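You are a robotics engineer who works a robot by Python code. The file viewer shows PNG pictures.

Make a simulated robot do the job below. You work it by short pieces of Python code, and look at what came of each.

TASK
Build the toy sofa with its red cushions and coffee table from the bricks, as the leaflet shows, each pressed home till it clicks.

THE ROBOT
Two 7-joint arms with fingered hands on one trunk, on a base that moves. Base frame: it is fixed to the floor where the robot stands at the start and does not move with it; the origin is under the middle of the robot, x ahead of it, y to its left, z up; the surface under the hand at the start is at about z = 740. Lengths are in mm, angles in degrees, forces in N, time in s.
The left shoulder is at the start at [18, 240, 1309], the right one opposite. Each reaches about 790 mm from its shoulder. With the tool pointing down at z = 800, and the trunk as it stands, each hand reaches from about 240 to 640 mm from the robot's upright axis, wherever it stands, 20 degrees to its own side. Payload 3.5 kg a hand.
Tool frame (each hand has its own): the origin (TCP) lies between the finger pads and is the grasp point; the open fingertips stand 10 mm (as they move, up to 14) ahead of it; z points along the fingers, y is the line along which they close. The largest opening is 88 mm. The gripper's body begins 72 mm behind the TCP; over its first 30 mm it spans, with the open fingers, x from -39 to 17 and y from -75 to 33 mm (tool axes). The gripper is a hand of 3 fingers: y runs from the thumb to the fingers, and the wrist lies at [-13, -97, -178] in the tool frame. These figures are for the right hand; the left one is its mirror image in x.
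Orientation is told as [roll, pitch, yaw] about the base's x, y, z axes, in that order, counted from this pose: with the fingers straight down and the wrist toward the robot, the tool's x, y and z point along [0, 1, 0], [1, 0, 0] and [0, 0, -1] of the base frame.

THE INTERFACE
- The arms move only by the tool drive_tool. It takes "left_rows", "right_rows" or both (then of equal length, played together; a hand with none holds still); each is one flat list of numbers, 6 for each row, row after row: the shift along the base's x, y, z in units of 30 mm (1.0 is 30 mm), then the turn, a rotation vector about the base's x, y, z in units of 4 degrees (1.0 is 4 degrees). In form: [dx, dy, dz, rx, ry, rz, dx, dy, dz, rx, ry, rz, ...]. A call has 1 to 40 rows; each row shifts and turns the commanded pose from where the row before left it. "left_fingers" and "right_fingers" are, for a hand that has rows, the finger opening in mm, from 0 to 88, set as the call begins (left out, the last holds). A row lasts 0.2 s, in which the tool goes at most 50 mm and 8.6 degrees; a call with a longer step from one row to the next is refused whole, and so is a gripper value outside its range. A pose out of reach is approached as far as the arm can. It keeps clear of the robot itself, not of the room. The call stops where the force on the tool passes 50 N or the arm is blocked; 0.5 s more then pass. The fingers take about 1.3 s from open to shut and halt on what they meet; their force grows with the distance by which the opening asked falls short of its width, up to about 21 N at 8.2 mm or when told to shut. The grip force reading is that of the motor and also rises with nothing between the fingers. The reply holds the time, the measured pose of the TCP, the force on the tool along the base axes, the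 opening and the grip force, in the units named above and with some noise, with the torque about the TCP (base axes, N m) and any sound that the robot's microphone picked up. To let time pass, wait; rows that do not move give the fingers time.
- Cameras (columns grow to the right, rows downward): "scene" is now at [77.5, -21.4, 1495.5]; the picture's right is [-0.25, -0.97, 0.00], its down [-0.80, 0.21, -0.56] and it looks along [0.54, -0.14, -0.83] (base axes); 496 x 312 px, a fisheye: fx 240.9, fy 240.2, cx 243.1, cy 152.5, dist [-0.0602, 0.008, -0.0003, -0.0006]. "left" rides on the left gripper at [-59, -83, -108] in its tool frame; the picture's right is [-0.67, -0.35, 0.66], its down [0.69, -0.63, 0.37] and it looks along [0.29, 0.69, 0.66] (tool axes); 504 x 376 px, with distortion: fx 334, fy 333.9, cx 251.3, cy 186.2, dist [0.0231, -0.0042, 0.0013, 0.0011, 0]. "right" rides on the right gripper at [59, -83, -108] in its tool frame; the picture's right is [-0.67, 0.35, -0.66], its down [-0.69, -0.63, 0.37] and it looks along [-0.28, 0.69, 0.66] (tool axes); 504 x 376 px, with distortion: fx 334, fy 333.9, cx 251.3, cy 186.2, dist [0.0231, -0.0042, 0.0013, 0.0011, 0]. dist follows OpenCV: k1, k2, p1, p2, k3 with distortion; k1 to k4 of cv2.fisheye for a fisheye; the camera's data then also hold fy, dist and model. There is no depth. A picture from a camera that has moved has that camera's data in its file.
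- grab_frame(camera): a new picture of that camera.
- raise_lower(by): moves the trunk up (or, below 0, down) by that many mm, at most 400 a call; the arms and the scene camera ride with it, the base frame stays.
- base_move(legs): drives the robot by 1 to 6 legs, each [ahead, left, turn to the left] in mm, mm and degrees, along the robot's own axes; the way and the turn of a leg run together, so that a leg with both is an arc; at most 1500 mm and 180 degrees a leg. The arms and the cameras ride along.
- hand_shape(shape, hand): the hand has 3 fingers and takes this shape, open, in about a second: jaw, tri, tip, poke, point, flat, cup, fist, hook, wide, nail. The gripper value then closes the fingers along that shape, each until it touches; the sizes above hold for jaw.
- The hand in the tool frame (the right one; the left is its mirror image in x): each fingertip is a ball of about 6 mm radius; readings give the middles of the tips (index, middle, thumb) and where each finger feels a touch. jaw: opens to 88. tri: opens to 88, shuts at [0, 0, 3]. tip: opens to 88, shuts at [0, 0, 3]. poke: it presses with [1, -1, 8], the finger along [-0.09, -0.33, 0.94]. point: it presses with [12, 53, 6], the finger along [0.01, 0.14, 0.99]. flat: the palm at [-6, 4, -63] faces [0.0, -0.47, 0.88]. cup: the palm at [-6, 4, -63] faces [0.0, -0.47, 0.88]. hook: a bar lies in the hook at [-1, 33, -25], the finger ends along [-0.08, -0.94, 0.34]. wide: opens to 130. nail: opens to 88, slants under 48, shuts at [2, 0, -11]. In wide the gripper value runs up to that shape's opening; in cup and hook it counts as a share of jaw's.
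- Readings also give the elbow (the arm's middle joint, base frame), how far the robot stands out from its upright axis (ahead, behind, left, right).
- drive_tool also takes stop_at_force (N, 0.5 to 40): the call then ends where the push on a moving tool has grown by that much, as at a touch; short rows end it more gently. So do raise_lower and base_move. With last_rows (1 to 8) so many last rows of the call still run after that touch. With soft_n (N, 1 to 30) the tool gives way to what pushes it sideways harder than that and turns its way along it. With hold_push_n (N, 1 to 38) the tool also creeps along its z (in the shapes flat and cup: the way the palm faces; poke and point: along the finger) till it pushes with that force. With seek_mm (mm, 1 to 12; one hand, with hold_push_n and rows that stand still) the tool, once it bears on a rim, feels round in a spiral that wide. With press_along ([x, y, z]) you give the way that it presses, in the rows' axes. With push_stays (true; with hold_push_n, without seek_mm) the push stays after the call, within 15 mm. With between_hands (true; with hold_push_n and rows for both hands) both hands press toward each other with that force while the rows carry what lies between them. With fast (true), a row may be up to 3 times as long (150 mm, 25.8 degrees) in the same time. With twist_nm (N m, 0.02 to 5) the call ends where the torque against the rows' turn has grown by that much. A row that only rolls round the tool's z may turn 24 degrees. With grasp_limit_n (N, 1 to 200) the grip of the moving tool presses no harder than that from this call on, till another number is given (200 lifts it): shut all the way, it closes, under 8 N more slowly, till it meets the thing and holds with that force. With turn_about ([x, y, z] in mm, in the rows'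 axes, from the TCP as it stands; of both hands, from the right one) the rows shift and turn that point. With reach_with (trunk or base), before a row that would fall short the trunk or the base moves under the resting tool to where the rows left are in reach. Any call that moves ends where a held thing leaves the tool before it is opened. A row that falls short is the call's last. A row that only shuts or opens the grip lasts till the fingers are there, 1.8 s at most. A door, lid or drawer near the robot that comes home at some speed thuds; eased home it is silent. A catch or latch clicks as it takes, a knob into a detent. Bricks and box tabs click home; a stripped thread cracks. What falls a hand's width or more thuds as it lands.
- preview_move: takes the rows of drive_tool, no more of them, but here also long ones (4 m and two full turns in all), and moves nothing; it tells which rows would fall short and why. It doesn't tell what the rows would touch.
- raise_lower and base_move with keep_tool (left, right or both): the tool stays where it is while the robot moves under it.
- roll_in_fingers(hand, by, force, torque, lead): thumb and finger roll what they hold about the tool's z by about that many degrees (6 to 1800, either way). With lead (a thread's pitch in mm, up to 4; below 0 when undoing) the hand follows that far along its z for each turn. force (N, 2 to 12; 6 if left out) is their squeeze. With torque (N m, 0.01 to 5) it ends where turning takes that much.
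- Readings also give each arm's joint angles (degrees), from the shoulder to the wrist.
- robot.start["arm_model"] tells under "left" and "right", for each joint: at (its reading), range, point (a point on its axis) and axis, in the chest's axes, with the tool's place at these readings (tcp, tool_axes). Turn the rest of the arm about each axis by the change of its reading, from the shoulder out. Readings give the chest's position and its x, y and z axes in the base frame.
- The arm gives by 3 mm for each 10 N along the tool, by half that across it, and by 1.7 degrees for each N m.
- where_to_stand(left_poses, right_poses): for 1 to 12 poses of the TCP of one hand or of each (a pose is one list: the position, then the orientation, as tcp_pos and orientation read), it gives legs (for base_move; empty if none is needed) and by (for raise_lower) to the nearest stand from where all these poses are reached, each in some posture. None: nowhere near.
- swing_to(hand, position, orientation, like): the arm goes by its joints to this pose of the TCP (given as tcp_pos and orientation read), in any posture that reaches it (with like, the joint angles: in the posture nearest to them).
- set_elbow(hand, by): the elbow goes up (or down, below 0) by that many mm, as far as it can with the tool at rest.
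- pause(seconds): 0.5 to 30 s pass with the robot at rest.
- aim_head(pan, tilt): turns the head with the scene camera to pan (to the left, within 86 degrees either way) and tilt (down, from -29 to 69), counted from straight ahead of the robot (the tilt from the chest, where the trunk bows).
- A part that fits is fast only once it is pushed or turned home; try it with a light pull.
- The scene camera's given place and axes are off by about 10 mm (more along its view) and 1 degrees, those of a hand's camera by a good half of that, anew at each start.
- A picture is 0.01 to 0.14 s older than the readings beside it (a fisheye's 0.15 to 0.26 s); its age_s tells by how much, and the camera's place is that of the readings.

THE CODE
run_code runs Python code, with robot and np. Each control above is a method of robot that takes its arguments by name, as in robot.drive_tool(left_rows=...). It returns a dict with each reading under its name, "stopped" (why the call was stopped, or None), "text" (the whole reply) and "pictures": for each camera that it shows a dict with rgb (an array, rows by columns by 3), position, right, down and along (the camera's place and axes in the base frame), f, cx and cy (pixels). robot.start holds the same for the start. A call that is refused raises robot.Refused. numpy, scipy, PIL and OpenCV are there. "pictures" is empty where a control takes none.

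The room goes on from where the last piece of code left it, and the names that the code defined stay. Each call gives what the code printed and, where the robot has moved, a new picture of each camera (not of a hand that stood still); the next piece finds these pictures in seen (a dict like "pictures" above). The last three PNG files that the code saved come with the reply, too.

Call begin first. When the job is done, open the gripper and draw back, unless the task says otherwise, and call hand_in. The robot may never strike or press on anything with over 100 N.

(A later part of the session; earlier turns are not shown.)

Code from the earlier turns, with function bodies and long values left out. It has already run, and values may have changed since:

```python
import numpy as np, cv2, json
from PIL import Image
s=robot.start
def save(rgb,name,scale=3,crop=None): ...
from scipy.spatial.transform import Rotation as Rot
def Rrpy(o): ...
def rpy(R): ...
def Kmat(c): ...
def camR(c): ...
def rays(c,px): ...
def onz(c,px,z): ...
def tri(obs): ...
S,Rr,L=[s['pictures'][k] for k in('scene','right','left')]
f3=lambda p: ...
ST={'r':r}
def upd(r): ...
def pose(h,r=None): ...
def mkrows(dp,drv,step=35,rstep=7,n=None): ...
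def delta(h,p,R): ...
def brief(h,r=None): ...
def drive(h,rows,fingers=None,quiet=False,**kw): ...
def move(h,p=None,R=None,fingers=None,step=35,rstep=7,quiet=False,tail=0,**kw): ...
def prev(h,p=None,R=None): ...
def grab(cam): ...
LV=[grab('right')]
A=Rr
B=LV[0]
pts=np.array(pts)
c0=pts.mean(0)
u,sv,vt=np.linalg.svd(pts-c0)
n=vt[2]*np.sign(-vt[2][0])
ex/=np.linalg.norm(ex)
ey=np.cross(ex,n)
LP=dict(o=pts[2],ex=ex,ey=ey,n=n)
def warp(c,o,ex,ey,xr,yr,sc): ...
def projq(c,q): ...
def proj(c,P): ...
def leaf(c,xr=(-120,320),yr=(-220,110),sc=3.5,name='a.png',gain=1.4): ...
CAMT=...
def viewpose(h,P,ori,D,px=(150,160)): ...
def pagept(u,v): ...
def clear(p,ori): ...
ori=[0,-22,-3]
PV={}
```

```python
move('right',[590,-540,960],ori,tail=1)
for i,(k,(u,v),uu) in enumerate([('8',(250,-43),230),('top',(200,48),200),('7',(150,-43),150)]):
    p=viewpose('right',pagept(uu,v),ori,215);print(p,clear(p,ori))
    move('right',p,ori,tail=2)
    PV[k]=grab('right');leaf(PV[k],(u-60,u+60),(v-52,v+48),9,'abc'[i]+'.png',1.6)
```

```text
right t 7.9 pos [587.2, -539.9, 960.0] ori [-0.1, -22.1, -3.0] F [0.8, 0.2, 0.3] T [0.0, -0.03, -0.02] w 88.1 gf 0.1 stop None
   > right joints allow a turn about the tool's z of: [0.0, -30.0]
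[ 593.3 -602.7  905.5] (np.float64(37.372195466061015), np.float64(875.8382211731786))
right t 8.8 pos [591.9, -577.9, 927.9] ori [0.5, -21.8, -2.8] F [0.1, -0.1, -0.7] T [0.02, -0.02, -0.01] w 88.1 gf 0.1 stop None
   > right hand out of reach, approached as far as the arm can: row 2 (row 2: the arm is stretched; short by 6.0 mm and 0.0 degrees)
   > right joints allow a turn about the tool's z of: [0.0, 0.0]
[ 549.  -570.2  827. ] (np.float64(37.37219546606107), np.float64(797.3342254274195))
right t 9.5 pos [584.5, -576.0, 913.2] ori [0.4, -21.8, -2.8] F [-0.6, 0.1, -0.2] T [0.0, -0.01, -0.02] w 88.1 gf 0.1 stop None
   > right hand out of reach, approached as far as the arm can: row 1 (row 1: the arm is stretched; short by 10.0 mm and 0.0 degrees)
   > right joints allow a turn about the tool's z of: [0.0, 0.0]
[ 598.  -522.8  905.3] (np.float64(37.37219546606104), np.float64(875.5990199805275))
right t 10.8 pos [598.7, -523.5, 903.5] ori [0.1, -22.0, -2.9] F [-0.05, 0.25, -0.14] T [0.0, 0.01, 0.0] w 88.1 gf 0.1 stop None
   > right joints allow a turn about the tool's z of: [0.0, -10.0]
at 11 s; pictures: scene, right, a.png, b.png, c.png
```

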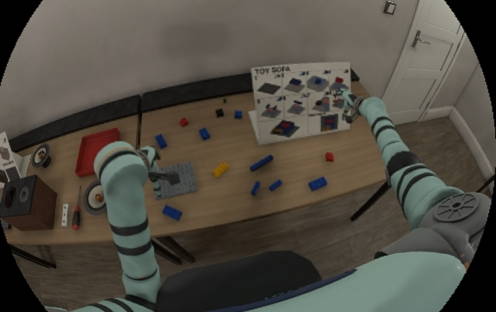

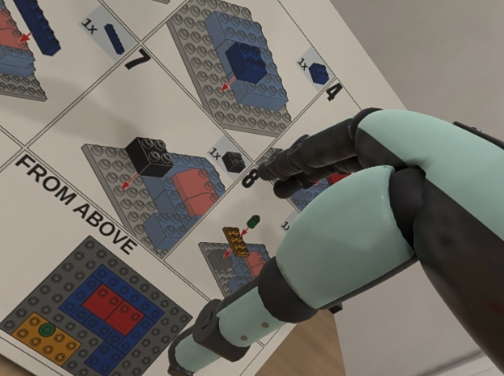

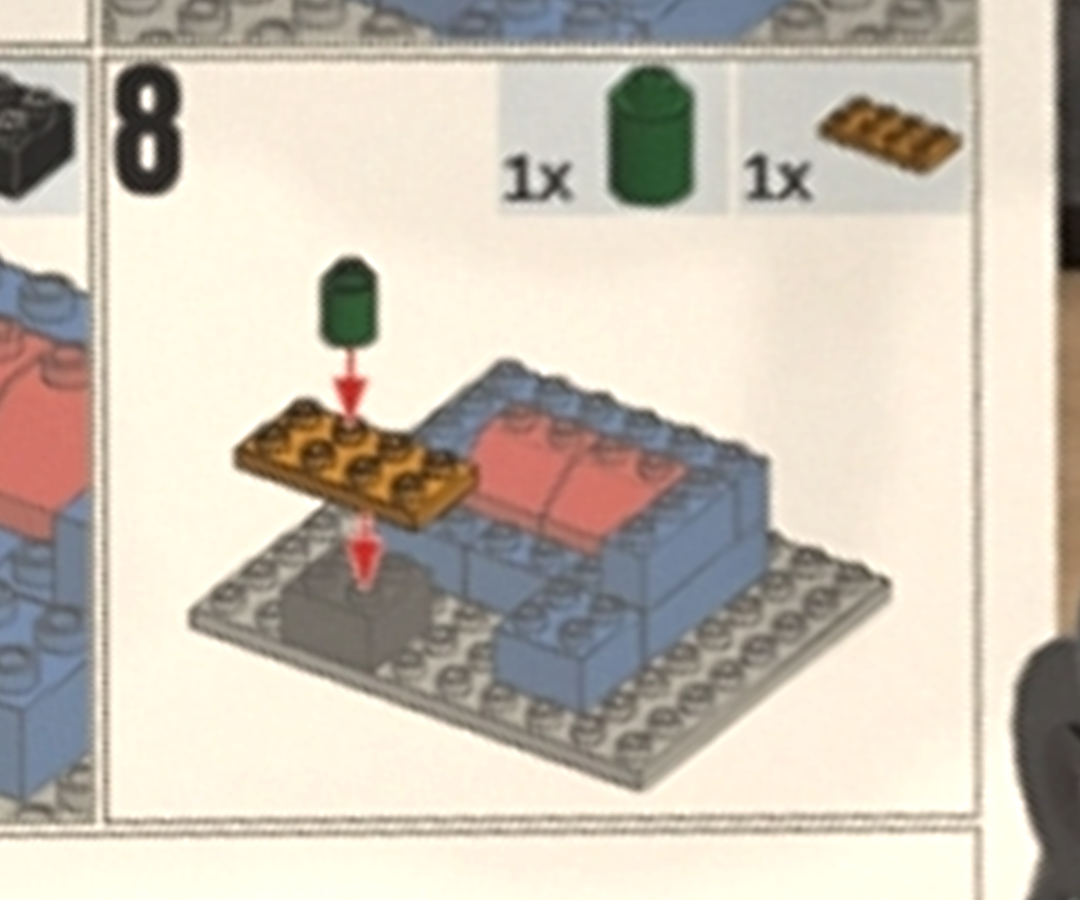

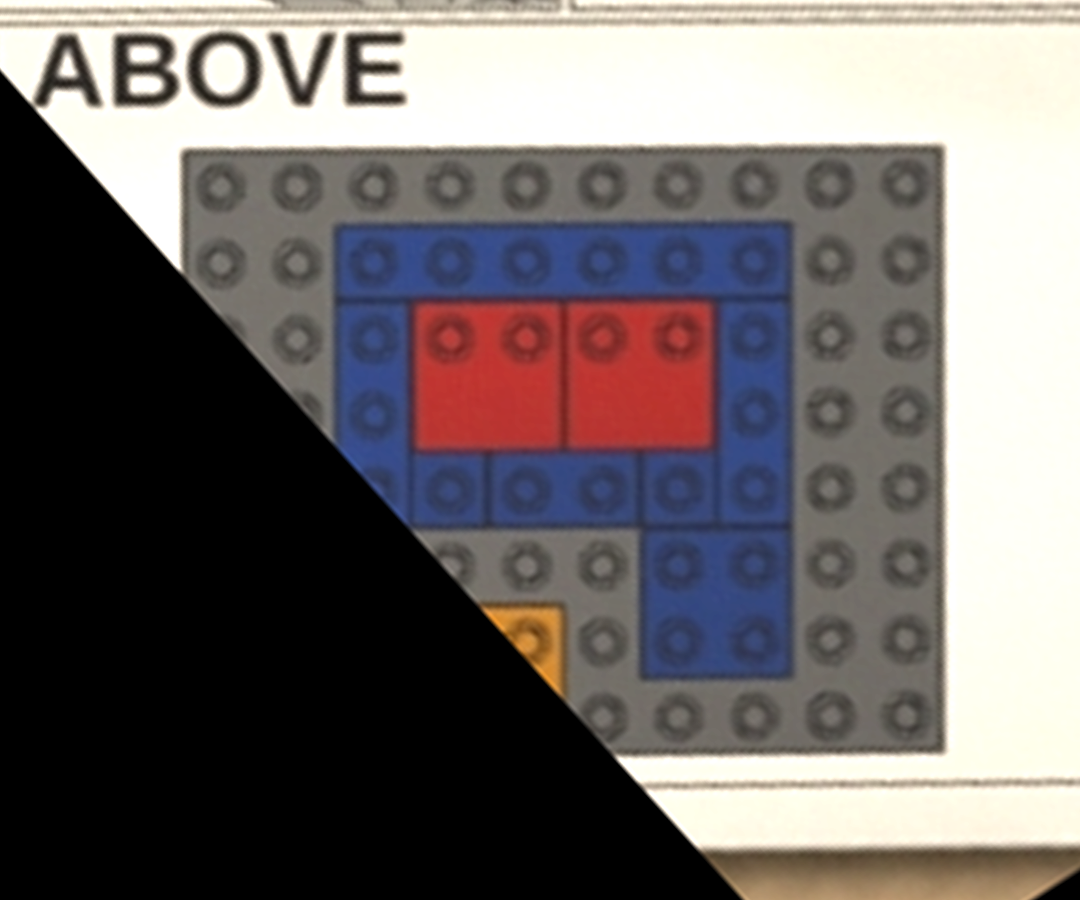

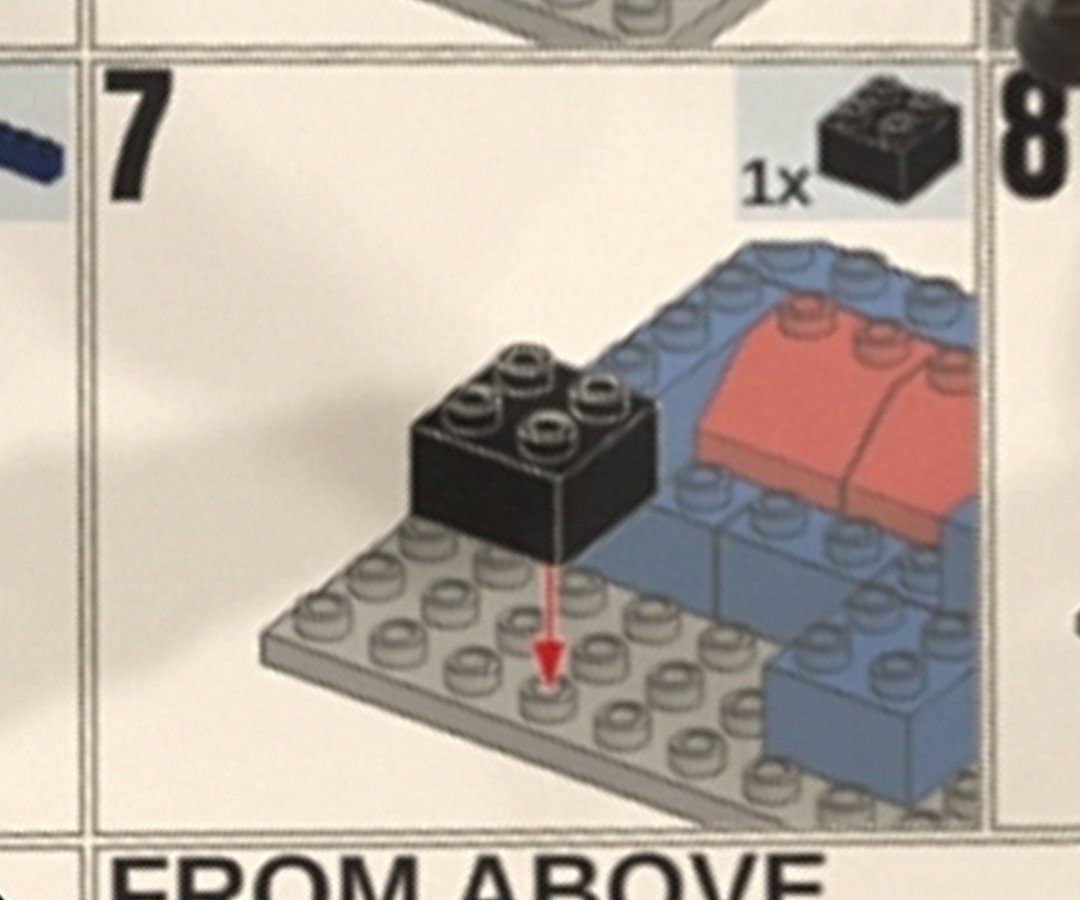

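```python
leaf(PV['7'],(140,260),(-4,96),9,'a.png',1.6)
p=viewpose('right',pagept(0,-20),ori,235);print(p,clear(p,ori))
move('right',p,ori,tail=2)
PV['56']=grab('right');leaf(PV['56'],(-105,105),(-92,5),7,'b.png',1.6)
p=viewpose('right',pagept(0,35),ori,215);print(p,clear(p,ori))
move('right',p,ori,tail=2)
PV['fin']=grab('right');leaf(PV['fin'],(-70,70),(-5,95),9,'c.png',1.8)
```

```text
[ 578.  -371.   895.2] (np.float64(57.36866743215252), np.float64(865.4750884169663))
right t 12.5 pos [577.3, -369.6, 894.9] ori [-0.6, -21.8, -3.3] F [-0.09, 0.1, -0.27] T [0.0, 0.0, 0.03] w 88.1 gf 0.0 stop None
   > right joints allow a turn about the tool's z of: [50.0, -90.0]
[ 567.3 -370.9  837.6] (np.float64(37.372195466061), np.float64(807.9382646312939))
right t 13.5 pos [566.6, -370.7, 836.6] ori [0.3, -22.2, -3.0] F [0.17, 0.03, -0.43] T [-0.02, 0.03, -0.02] w 88.1 gf 0.0 stop None
   > right joints allow a turn about the tool's z of: [40.0, -10.0]
at 14 s; pictures: scene, right, a.png, b.png, c.png
```

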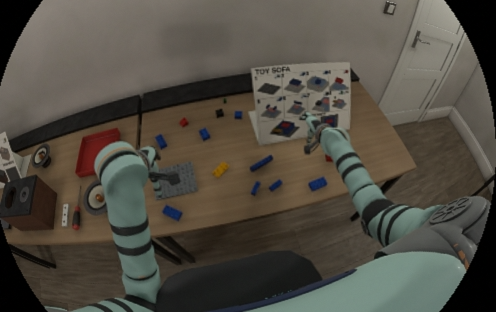

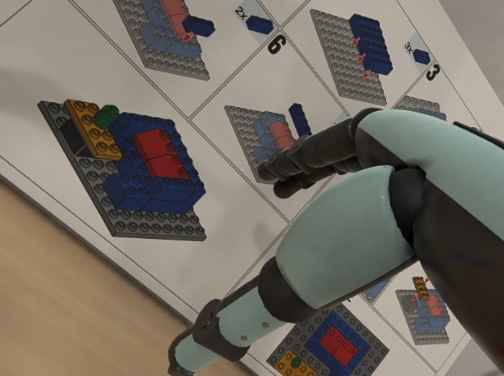

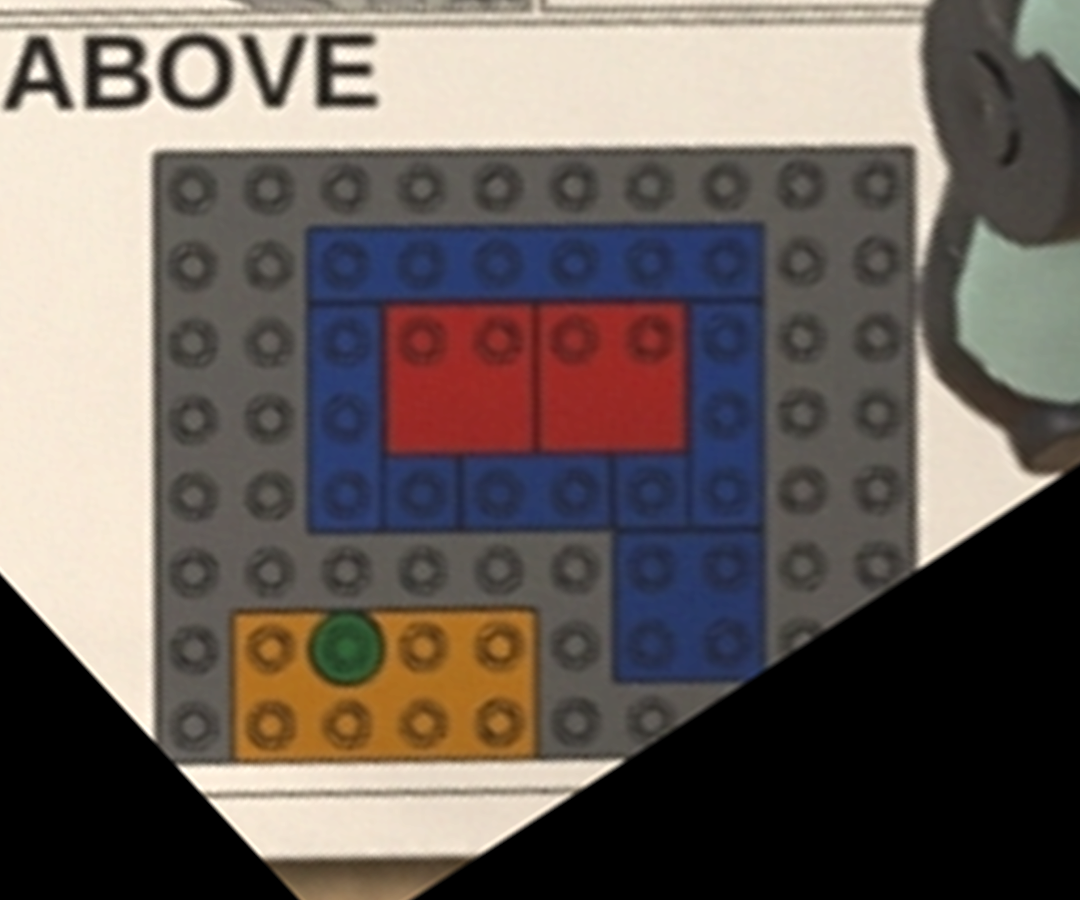

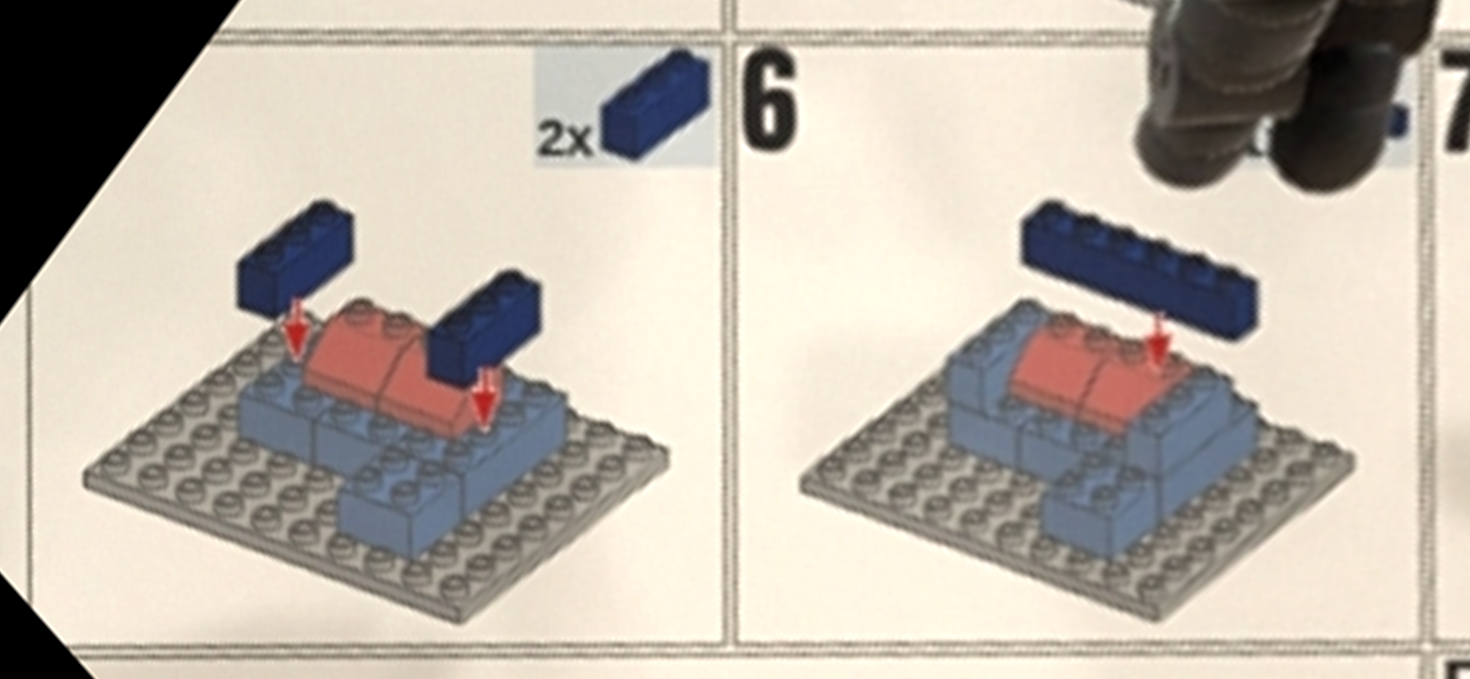

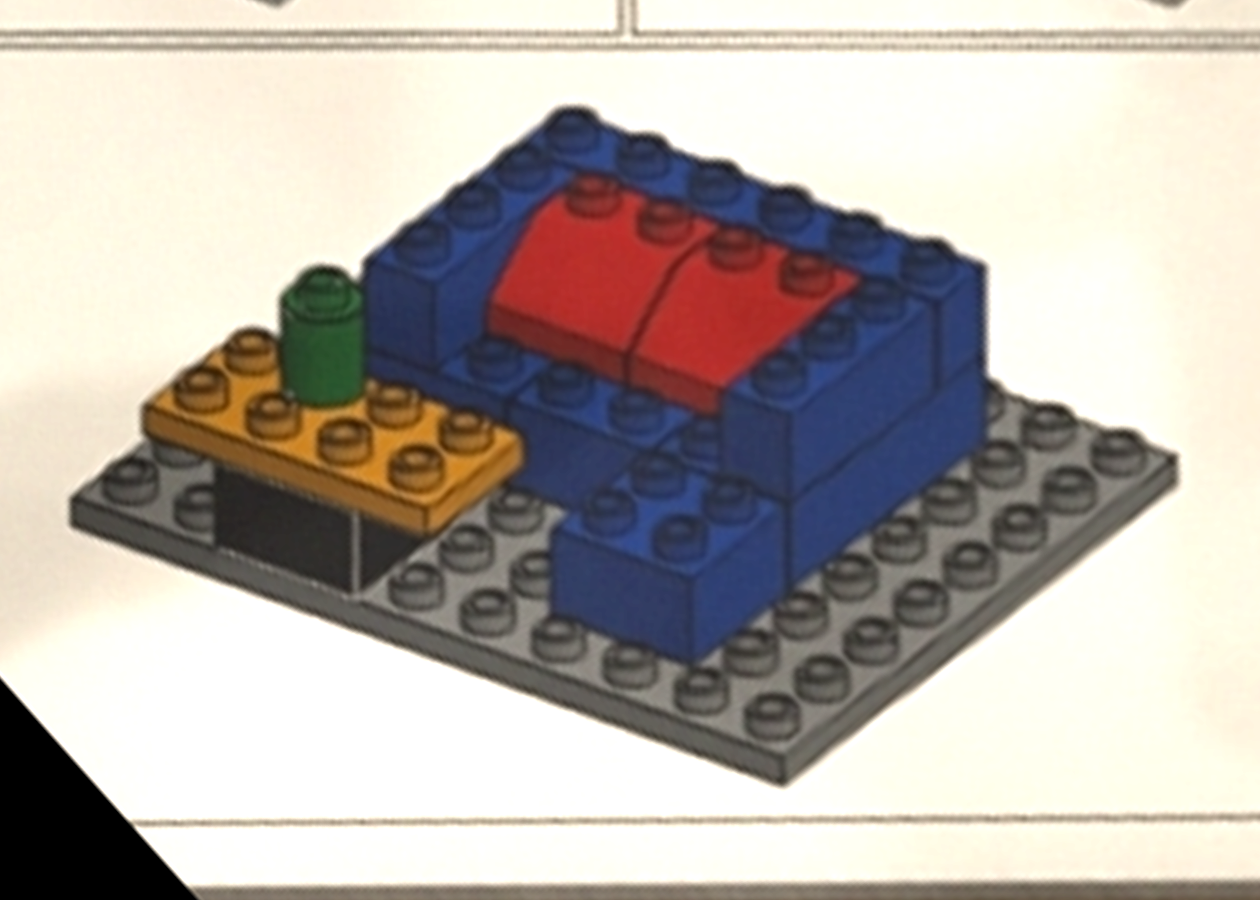

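```python
move('right',[450,-280,930],[0,0,0],tail=2)
def camtool(h,r):
    c=r['pictures'][h];p,R=pose(h,r)
    return R.T@(c['position']-p),Rot.from_matrix(CAMT[h]['M'].T@R.T@camR(c)).as_rotvec(degrees=True)
for i in range(3):
    g=robot.grab_frame(camera='right')
    print(g['text'][:300] if i==0 else '')
    print(g.keys() if i==0 else '', g['pictures']['right']['position'],g['pictures']['right']['along']*1000)
    if 'right_tcp_pos' in g: print(g['right_tcp_pos'],camtool('right',g))
print(ST['r']['pictures'].keys(), camtool('right',ST['r']) if 'right' in ST['r']['pictures'] else None)
for h,P in [('right',[865,-137,755,0,0,0]),('right',[790,-100,755,0,0,0]),('left',[776,54,755,0,0,0]),('right',[535,122,755,0,0,0]),('right',[535,122,755,0,0,90]),('left',[535,122,755,0,0,-90])]:
    print(h,P,robot.where_to_stand(**{h+'_poses':[P]})['text'])
```

```text
right t 15.4 pos [451.7, -280.5, 933.2] ori [0.0, -0.3, 0.0] F [-0.56, 0.47, 0.25] T [-0.02, 0.0, 0.0] w 88.1 gf 0.0 stop None
   > right joints allow a turn about the tool's z of: [50.0, -270.0]
taken
dict_keys(['stopped', 'text', 'taken', 'pictures']) [ 366.8 -223.3 1039.9] [ 697.4 -284.7 -657.7]

 [ 366.8 -223.3 1039.9] [ 697.4 -284.7 -657.7]

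 [ 366.8 -223.3 1039.9] [ 697.4 -284.7 -657.7]
dict_keys([]) None
right [865, -137, 755, 0, 0, 0] legs: [[225.0, 0.0, 0.0]]
by: -300.0
right [790, -100, 755, 0, 0, 0] legs: [[150.0, 0.0, 0.0]]
by: -300.0
left [776, 54, 755, 0, 0, 0] legs: [[150.0, 0.0, 0.0]]
by: -300.0
right [535, 122, 755, 0, 0, 0] legs: []
by: -300.0
right [535, 122, 755, 0, 0, 90] legs: [[75.0, 75.0, 0.0]]
by: -200.0
left [535, 122, 755, 0, 0, -90] legs: []
by: -300.0
at 15 s; pictures: scene, right
```

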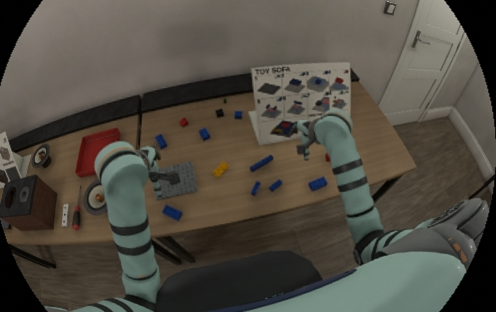

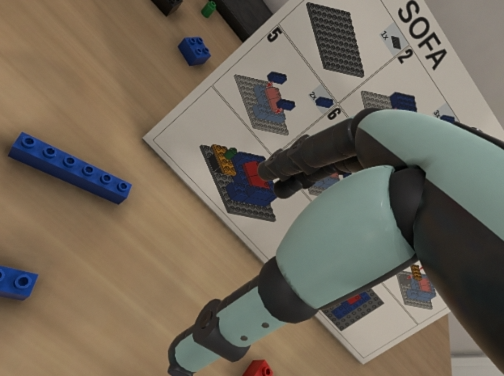

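```python
r=upd(robot.aim_head(pan=0,tilt=69));print(r['text'])
c=grab('scene');save(np.clip(c['rgb']*1.8,0,255),'a.png',3);SC1=c
```

```text
t: 16.5
left_tcp_pos: [389.0, 115.8, 1030.3]
left_orientation: [0.1, 0.1, 0.0]
left_force: [0.5, 0.4, 0.5]
left_torque: [-0.05, 0.0, -0.02]
left_grip_width: 87.5
left_gripper_force: 0.1
left_shape: jaw
left_fingertips: [[-5.1, 48.4, 2.4], [9.4, 49.8, 2.7], [-0.1, -49.7, 1.0]]
left_joint angles: [9.6, -6.8, -17.3, 127.7, 29.2, -127.0, 56.6]
left_elbow: [86.9, 191.4, 1019.1]
right_tcp_pos: [451.9, -280.5, 932.9]
right_orientation: [0.0, -0.3, 0.0]
right_force: [-0.2, -0.8, 0.7]
right_torque: [0.01, -0.01, 0.01]
right_grip_width: 88.1
right_gripper_force: 0.0
right_shape: jaw
right_fingertips: [[4.7, 49.3, 1.3], [-9.6, 50.5, 2.7], [-0.5, -50.1, 1.3]]
right_joint angles: [7.4, 12.4, 2.4, 108.0, 38.3, -92.0, 30.9]
right_elbow: [80.9, -308.1, 1020.8]
trunk travel left (down, up): [-383.0, 72.0]
robot x, y, heading: [1.8, 0.2, -0.2]
stands out: [514.0, 230.0, 301.0, 360.0]
chest position: [-23.5, -2.1, 1309.2]
chest axes: [[0.9999, 0.0, -0.0163], [0.0, 1.0, 0.0007], [0.0163, -0.0007, 0.9999]]
head pan, tilt: [0.0, 68.7]
at 17 s; pictures: scene, a.png
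```

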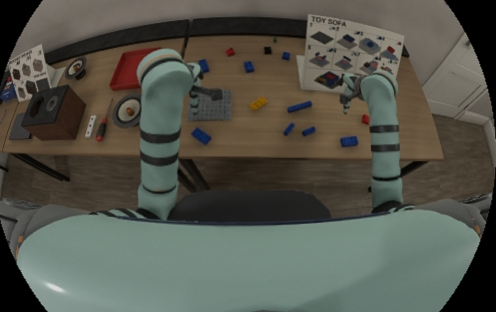

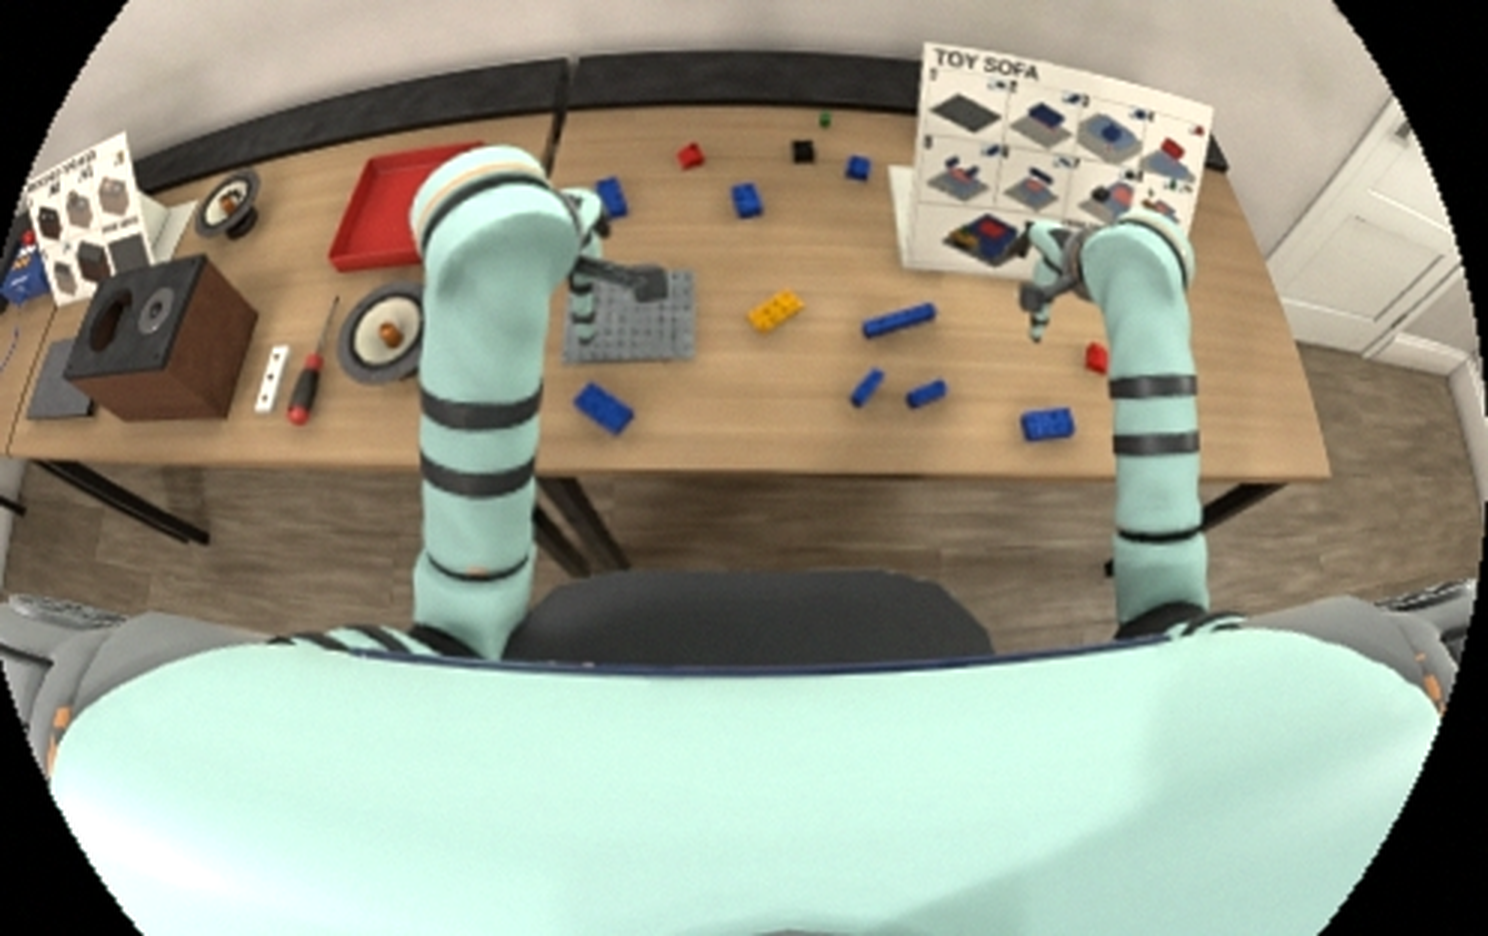

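```python
c=SC1;print(c['position'])
print('feet',onz(c,f3([(585,575),(625,567),(1110,570),(205,542)]),0))
for z in(200,300,400,700): print(z,onz(c,f3([(590,575),(930,578),(750,571),(992,650),(510,650)]),z).ravel())
print('edge',onz(c,f3([(600,473),(1000,476),(1327,477)]),740))
print('back',onz(c,f3([(600,108),(830,107)]),740))
```

```text
[  60.3   -0.9 1478.5]
feet [[ 345.   307.     0. ]
 [ 364.2  221.5    0. ]
 [ 330.1 -885.     0. ]
 [ 369.1 1404.9   -0. ]]
200 [ 306.7  256.   200.   297.7 -369.1  200.   317.4  -35.4  200.   154.3 -485.1  200.   159.8  402.5  200. ]
300 [ 287.4  235.9  300.   279.1 -340.3  300.   297.2  -32.7  300.   146.9 -447.3  300.   152.   370.9  300. ]
400 [ 268.1  215.8  400.   260.6 -311.5  400.   277.1  -30.   400.   139.6 -409.4  400.   144.2  339.4  400. ]
700 [ 210.3  155.5  700.   204.8 -225.1  700.   216.8  -21.9  700.   117.5 -295.8  700.   120.9  244.7  700. ]
edge [[ 316.9  142.5  740. ]
 [ 312.5 -308.5  740. ]
 [ 304.1 -903.5  740. ]]
back [[ 908.7  199.8  740. ]
 [ 906.6 -151.9  740. ]]
at 17 s; pictures: none, as the robot has not moved
```

```python
move('left',[480,200,960],[0,0,0],tail=1)
r=upd(robot.raise_lower(by=-120,keep_tool='both'));print(r['text'])
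```

```text
left t 18.8 pos [477.9, 199.9, 961.9] ori [0.1, 0.1, 0.0] F [-0.6, -0.5, -0.4] T [0.03, 0.0, -0.02] w 87.5 gf 0.0 stop None
   > left joints allow a turn about the tool's z of: [280.0, -60.0]
t: 21.3
left_tcp_pos: [478.2, 200.0, 962.2]
left_orientation: [0.0, 0.0, 0.0]
left_force: [-0.3, -0.3, 0.8]
left_torque: [0.0, 0.02, -0.03]
left_grip_width: 87.5
left_gripper_force: 0.1
left_shape: jaw
left_fingertips: [[-5.1, 48.4, 2.4], [9.4, 49.8, 2.7], [-0.1, -49.7, 1.0]]
left_joint angles: [30.5, 13.4, -3.6, 122.6, 61.7, -139.2, 70.5]
left_elbow: [204.7, 292.0, 931.5]
right_tcp_pos: [450.6, -279.7, 932.6]
right_orientation: [0.0, -0.3, 0.0]
right_force: [0.7, -0.9, -0.3]
right_torque: [0.0, 0.01, 0.01]
right_grip_width: 88.1
right_gripper_force: 0.1
right_shape: jaw
right_fingertips: [[4.7, 49.3, 1.3], [-9.6, 50.5, 2.7], [-0.5, -50.1, 1.3]]
right_joint angles: [20.9, 8.8, 12.7, 126.5, 58.5, -132.5, 47.8]
right_elbow: [154.0, -283.4, 903.1]
trunk travel left (down, up): [-263.0, 192.0]
robot x, y, heading: [1.8, 0.2, -0.2]
stands out: [543.0, 230.0, 350.0, 350.0]
chest position: [3.0, 0.4, 1185.9]
chest axes: [[0.9949, 0.0, -0.1011], [0.0, 1.0, 0.0001], [0.1011, -0.0001, 0.9949]]
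head pan, tilt: [0.0, 68.7]
at 21 s; pictures: scene, left
```

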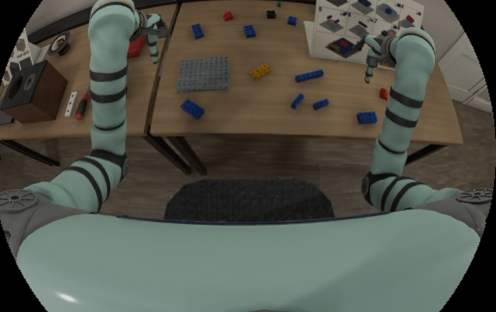

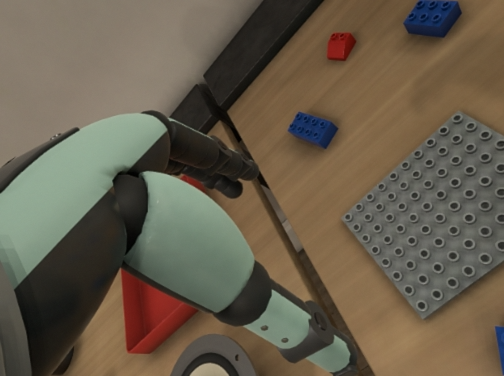

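```python
c=grab('scene');print('base corners',tri([(SC1,f3((595,574))),(c,(207,179))]),tri([(SC1,f3((925,578))),(c,(300,179))]))
def snap(h):
    r=upd(robot.pause(seconds=0.5)); c=dict(grab(h)); c['tp'],c['tR']=pose(h); c['h']=h; c['r']={k:v for k,v in r.items() if k not in('pictures',)}
    return c
def top(c,ctr,z,half=60,sc=6,ang=0):
    a=np.radians(ang);ex=np.array([np.sin(a),-np.cos(a),0.]);ey=np.array([-np.cos(a),-np.sin(a),0.])
    hx,hy=(half,half) if np.isscalar(half) else half
    return warp(c,np.array([ctr[0],ctr[1],z],float),ex,ey,(-hx,hx),(-hy,hy),sc)
def sv(im,name,gain=1.0): Image.fromarray(np.clip(im*float(gain),0,255).astype(np.uint8)).save(name)
p=viewpose('left',[535,122,750],[0,0,0],260,px=(390,170));print(p)
move('left',p,[0,0,0],tail=1)
c=snap('left');sv(top(c,(535,122),750,(100,80),7),'a.png',1.6)
print(c['tR'].T@(c['position']-c['tp']))
```

```text
base corners [  65.7  -15.  1505.2] [  20.9   90.8 1766.3]
[479.  186.7 860.6]
left t 22.5 pos [478.0, 189.5, 861.1] ori [0.1, 0.1, 0.0] F [0.2, -0.3, 0.1] T [0.01, 0.04, 0.0] w 87.5 gf 0.0 stop None
   > left joints allow a turn about the tool's z of: [290.0, -60.0]
[ -59.5  -82.3 -109.7]
at 23 s; pictures: scene, left, a.png
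```

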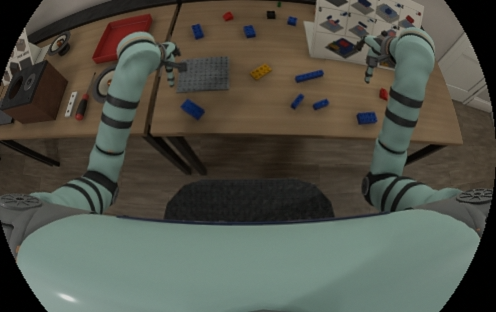

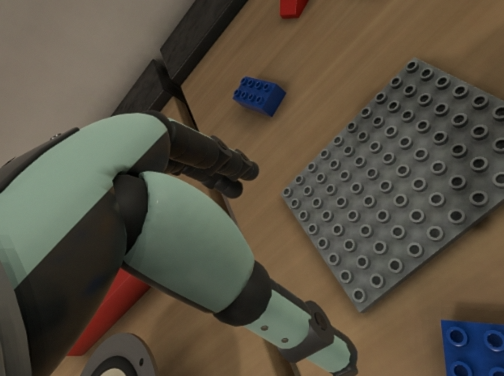

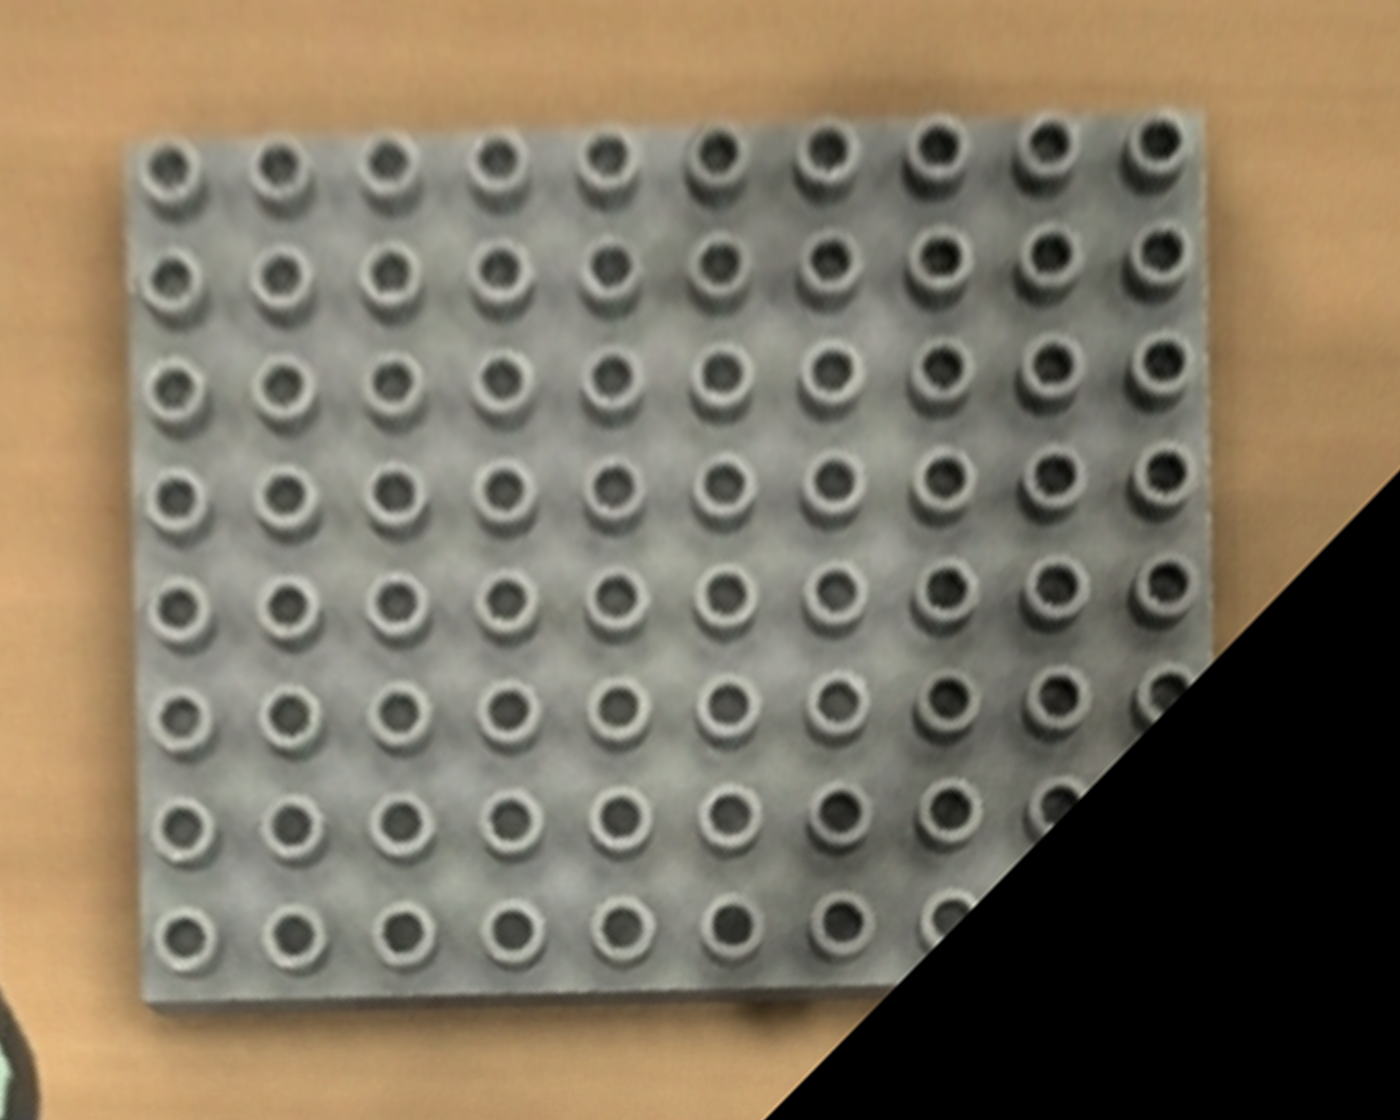

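```python
from scipy.optimize import least_squares
from scipy import ndimage as ndi
PITCH=16.0
def ringT(sc):
    n=int(5.2*sc);y,x=np.mgrid[-n:n+1,-n:n+1]/sc;r=np.hypot(x,y)
    T=np.where(r<2.7,-1.,np.where(r<4.5,1.,0.)).astype(np.float32)
    T=cv2.GaussianBlur(T,(0,0),0.45*sc);M=(r<4.7).astype(np.float32)
    T=(T-(T*M).sum()/M.sum())*M
    return T/np.sqrt((T*T).sum()),M
def ringmap(im,sc,ch=None):
    g=im.astype(np.float32).sum(2) if ch is None else im[...,ch].astype(np.float32)
    T,M=ringT(sc);num=cv2.filter2D(g,-1,T);m1=cv2.filter2D(g,-1,M);m2=cv2.filter2D(g*g,-1,M)
    var=np.maximum(m2-m1*m1/M.sum(),0)+M.sum()*2.0
    out=num/np.sqrt(var)
    bad=cv2.filter2D((im.sum(2)==0).astype(np.float32),-1,M)>0.5
    out[bad]=0
    return out
def peaks(c,ctr,z,half,sc=5,thr=0.55,ch=None):
    im=top(c,ctr,z,half,sc);m=ringmap(im,sc,ch);hx,hy=(half,half) if np.isscalar(half) else half
    mx=ndi.maximum_filter(m,size=int(9*sc));ys,xs=np.nonzero((m==mx)&(m>thr));out=[]
    for y,x in zip(ys,xs):
        if not(0<y<m.shape[0]-1 and 0<x<m.shape[1]-1):continue
        dx=0.5*(m[y,x-1]-m[y,x+1])/(m[y,x-1]-2*m[y,x]+m[y,x+1]-1e-9);dy=0.5*(m[y-1,x]-m[y+1,x])/(m[y-1,x]-2*m[y,x]+m[y+1,x]-1e-9)
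        out.append([ctr[0]-((y+dy)/sc-hy),ctr[1]-((x+dx)/sc-hx),z,m[y,x]])
    return np.array(out).reshape(-1,4)
# plate frame: origin at plate middle on stud tops, X to the back, Y to the left
def G(col,row,z=0.): return np.array([(3.5-row)*PITCH,(4.5-col)*PITCH,z])
GRID=np.array([G(cc,rr) for rr in range(8) for cc in range(10)])
def Rz(a): return Rot.from_euler('z',a,degrees=True).as_matrix()
PL=dict(p=np.array([538.,125.,747.]),yaw=1.3)
def W(P): return np.array(P)@Rz(PL['yaw']).T+PL['p']
def pnp(c,X,uv,R_init=None,t_init=None):
    # camera pose in the frame of X, refined from a guess
    def f(v):
        cc=dict(c);R=Rot.from_rotvec(v[:3]).as_matrix()@R_init
        return (projq(c,(X-t_init-v[3:])@R)-uv).ravel()
    o=least_squares(f,np.zeros(6),loss='soft_l1',f_scale=0.3,x_scale=[.005]*3+[1]*3)
    return Rot.from_rotvec(o.x[:3]).as_matrix()@R_init,t_init+o.x[3:],o.fun.reshape(-1,2)
def withpose(c,R,t):
    d=dict(c);d['position']=np.array(t);d['right'],d['down'],d['along']=R.T;return d
def match(P,Q,tol):
    D=np.linalg.norm(P[:,None,:2]-Q[None,:,:2],axis=2);j=D.argmin(1);ok=D.min(1)<tol
    return np.nonzero(ok)[0],j[ok]
def platefit(c,grid=GRID,verbose=True):
    R=Rz(PL['yaw']).T@camR(c);t=Rz(PL['yaw']).T@(c['position']-PL['p'])
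    for it in range(3):
        cp=withpose(c,R,t);pk=peaks(cp,(0,0),0,(92,76),thr=0.6)
        if it==0:
            best=max(((len(match(pk[:,:3]+[dx,dy,0],grid,2.5)[0])-0.01*np.hypot(dx,dy),dx,dy) for dx in np.arange(-8,8.1,1) for dy in np.arange(-8,8.1,1)))
            i,j=match(pk[:,:3]+[best[1],best[2],0],grid,3.5)
        else: i,j=match(pk,grid,1.2)
        uv=proj(cp,pk[i,:3]);R,t,res=pnp(c,grid[j],uv,R,t)
    c['X']=grid[j];c['uv']=uv;c['Rp']=R;c['tp_plate']=t
    Rw=camR(c)@R.T;pw=c['position']-Rw@t
    if verbose: print('n',len(i),'rms %.2f'%np.sqrt((res**2).mean()),'plate at',pw,'rpy',np.round(Rot.from_matrix(Rw).as_euler('xyz',degrees=True),2).tolist())
    return R,t
platefit(c);CAL={'left':[c],'right':[]}
for o,D,px in [([0,0,-30],250,(390,170)),([0,0,-60],240,(380,150)),([0,0,-90],250,(390,170)),([0,0,-90],200,(350,200)),([-15,0,-70],250,(390,170)),([10,15,-45],250,(390,170)),([0,-15,-20],250,(390,170)),([15,0,10],250,(390,170)),([0,15,0],250,(390,170)),([0,0,0],200,(350,200))]:
    p=viewpose('left',[537,124,748],o,D,px=px)
    if p[2]<800: p[2]=800
    move('left',p,o,tail=1,quiet=True)
    c=snap('left');print(o,p,c['tp'],c['tR'].T@(c['position']-c['tp']),end=' ');platefit(c);CAL['left'].append(c)
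```

```text
n 74 rms 0.05 plate at [540.4 126.2 746.1] rpy [-0.67, -0.19, 1.07]
[0, 0, -30] [525.4 205.1 850.1] [526.2 202.4 849.2] [ -59.4  -83.7 -108.6] n 76 rms 0.05 plate at [535.2 127.3 745.1] rpy [-0.51, 0.2, 1.1]
[0, 0, -60] [568.3 207.6 833.7] [568.  206.4 833.2] [ -58.   -83.3 -107.9] n 74 rms 0.05 plate at [532.8 130.1 744.7] rpy [-0.45, 0.45, 1.03]
[0, 0, -90] [601.4 174.6 850.1] [602.5 173.8 850.6] [ -58.7  -83.5 -108.3] n 70 rms 0.19 plate at [530.7 132.6 744.7] rpy [-0.2, 0.45, 1.03]
[0, 0, -90] [573.2 149.1 805.7] [571.2 148.9 804.9] [ -57.7  -85.6 -110.5] n 69 rms 0.20 plate at [532.  133.6 746.1] rpy [-0.22, 0.56, 1.09]
[-15, 0, -70] [603.  201.9 830. ] [595.8 188.1 823. ] [ -59.6  -81.9 -108.4] n 72 rms 0.05 plate at [530.8 130.7 747. ] rpy [-0.24, 0.34, 1.11]
[10, 15, -45] [555.2 170.4 869.1] [553.5 170.1 870. ] [ -57.2  -84.2 -108.8] n 74 rms 0.11 plate at [533.3 131.5 744.9] rpy [-0.48, 0.39, 1.22]
[0, -15, -20] [488.2 210.3 833.5] [486.6 210.3 832.3] [ -58.9  -82.2 -109.5] n 76 rms 0.05 plate at [538.7 126.1 746.2] rpy [-0.57, 0.02, 0.98]
[15, 0, 10] [480.9 150.5 863.3] [482.3 149.7 863.5] [ -58.9  -83.  -109.5] n 74 rms 0.06 plate at [541.4 128.9 744.6] rpy [-0.55, -0.32, 1.04]
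[0, 15, 0] [514.5 188.4 859.8] [515.7 189.1 859.2] [ -58.9  -83.4 -109.2] n 74 rms 0.06 plate at [539.5 127.6 746. ] rpy [-0.55, -0.04, 1.26]
[0, 0, 0] [511.9 160.2 805.7] [510.2 160.1 807.1] [ -59.4  -82.6 -108.1] n 69 rms 0.13 plate at [540.3 126.8 744.8] rpy [-0.62, -0.06, 1.01]
at 44 s; pictures: scene, left
```

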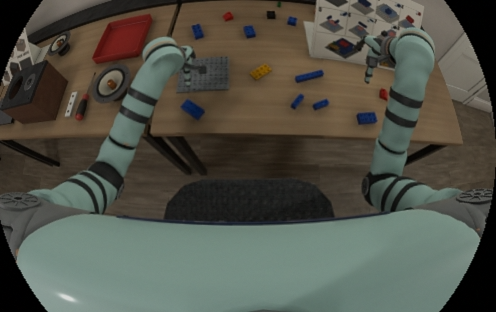

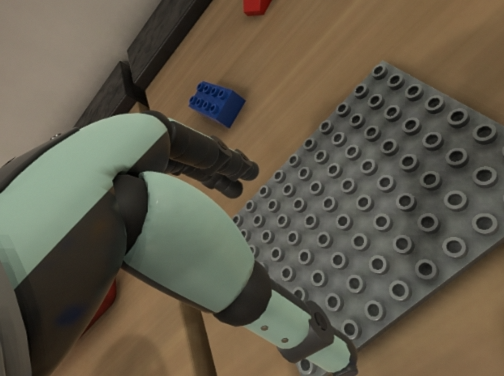

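```python
np.set_printoptions(precision=2,suppress=True,linewidth=170)
def handeye(views,src,h,fixscale=True):
    def base(c):
        if src=='tcp': return c['tR']@CAMT[h]['M'],c['tp']+c['tR']@CAMT[h]['p']
        return camR(c),c['position']
    def f(v):
        dR=Rot.from_rotvec(v[:3],degrees=True).as_matrix();Rw=Rot.from_euler('xyz',v[9:12],degrees=True).as_matrix();out=[]
        for c in views:
            R,t=base(c);t=t+R@v[3:6];R=R@dR
            Rm=Rw@c['Rp'];tm=v[6:9]+Rw@c['tp_plate']*(1+v[12])
            out.append(np.r_[t-tm,Rot.from_matrix(R@Rm.T).as_rotvec(degrees=True)*4])
        return np.r_[np.ravel(out),v[12]*(1e4 if fixscale else 1)]
    o=least_squares(f,np.r_[np.zeros(6),PL['p'],0,0,1,0]);return o.x,o.fun[:-1].reshape(-1,6)/[1,1,1,4,4,4]
for src in('tcp','cam'):
  for fs in(True,False):
    x,res=handeye(CAL['left'],src,'left',fs);print(src,x,x[12]*100,res.std(0))
  print(res)
```

```text
tcp [ -0.3   -0.23   0.43  -4.81   2.76  -1.63 537.75 134.37 748.34  -0.12   0.     1.1    0.  ] 4.0527583039018994e-05 [0.39 0.56 0.54 0.06 0.06 0.08]
tcp [ -0.3   -0.23   0.43  -5.47   2.84  -3.19 537.8  134.46 748.35  -0.11  -0.     1.1    0.01] 0.7003899600246164 [0.39 0.53 0.55 0.06 0.06 0.08]
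[[-0.45 -0.01 -0.55  0.05 -0.03 -0.05]
 [ 0.18 -0.11 -0.03  0.04 -0.02 -0.05]
 [-0.2   0.38  0.16  0.01  0.02 -0.12]
 [-0.09 -0.31 -0.33 -0.03  0.07  0.15]
 [ 0.18 -1.21 -0.56 -0.1   0.07  0.02]
 [-0.09  0.99  0.79  0.06 -0.02 -0.06]
 [-0.53  0.27  0.58  0.05 -0.   -0.1 ]
 [ 0.11 -0.51 -0.97  0.04 -0.03  0.02]
 [-0.14  0.31 -0.17  0.04 -0.1  -0.01]
 [ 0.99  0.11  0.42  0.06  0.05  0.1 ]
 [ 0.05  0.09  0.66 -0.12  0.13  0.05]]
cam [ -0.28  -0.27   0.31  -7.85   2.01  -3.33 538.88 134.39 751.98  -0.12  -0.01   1.15   0.  ] 1.6681553168254168e-06 [0.56 0.53 0.59 0.04 0.08 0.04]
cam [ -0.28  -0.27   0.31  -7.88   2.01  -3.4  538.88 134.39 751.98  -0.12  -0.01   1.15   0.  ] 0.028833420386555834 [0.56 0.53 0.58 0.04 0.08 0.04]
[[-0.05 -0.14  0.26 -0.06 -0.1  -0.01]
 [-0.74 -0.2  -0.35  0.08  0.03  0.03]
 [ 0.2   0.66 -0.97 -0.01  0.08 -0.05]
 [-0.48 -0.74 -0.96 -0.   -0.02 -0.05]
 [ 0.62  0.44  0.73 -0.02  0.08  0.01]
 [-0.44 -0.87  0.2   0.09 -0.09  0.02]
 [-0.08  0.85  0.76  0.04  0.1   0.02]
 [-0.36 -0.18 -0.09  0.   -0.05  0.02]
 [-0.32 -0.17  0.37  0.04 -0.17 -0.02]
 [ 1.29  0.54  0.48  0.06  0.05  0.06]
 [ 0.36 -0.19 -0.44 -0.01  0.03 -0.07]]
at 44 s; pictures: none, as the robot has not moved
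```

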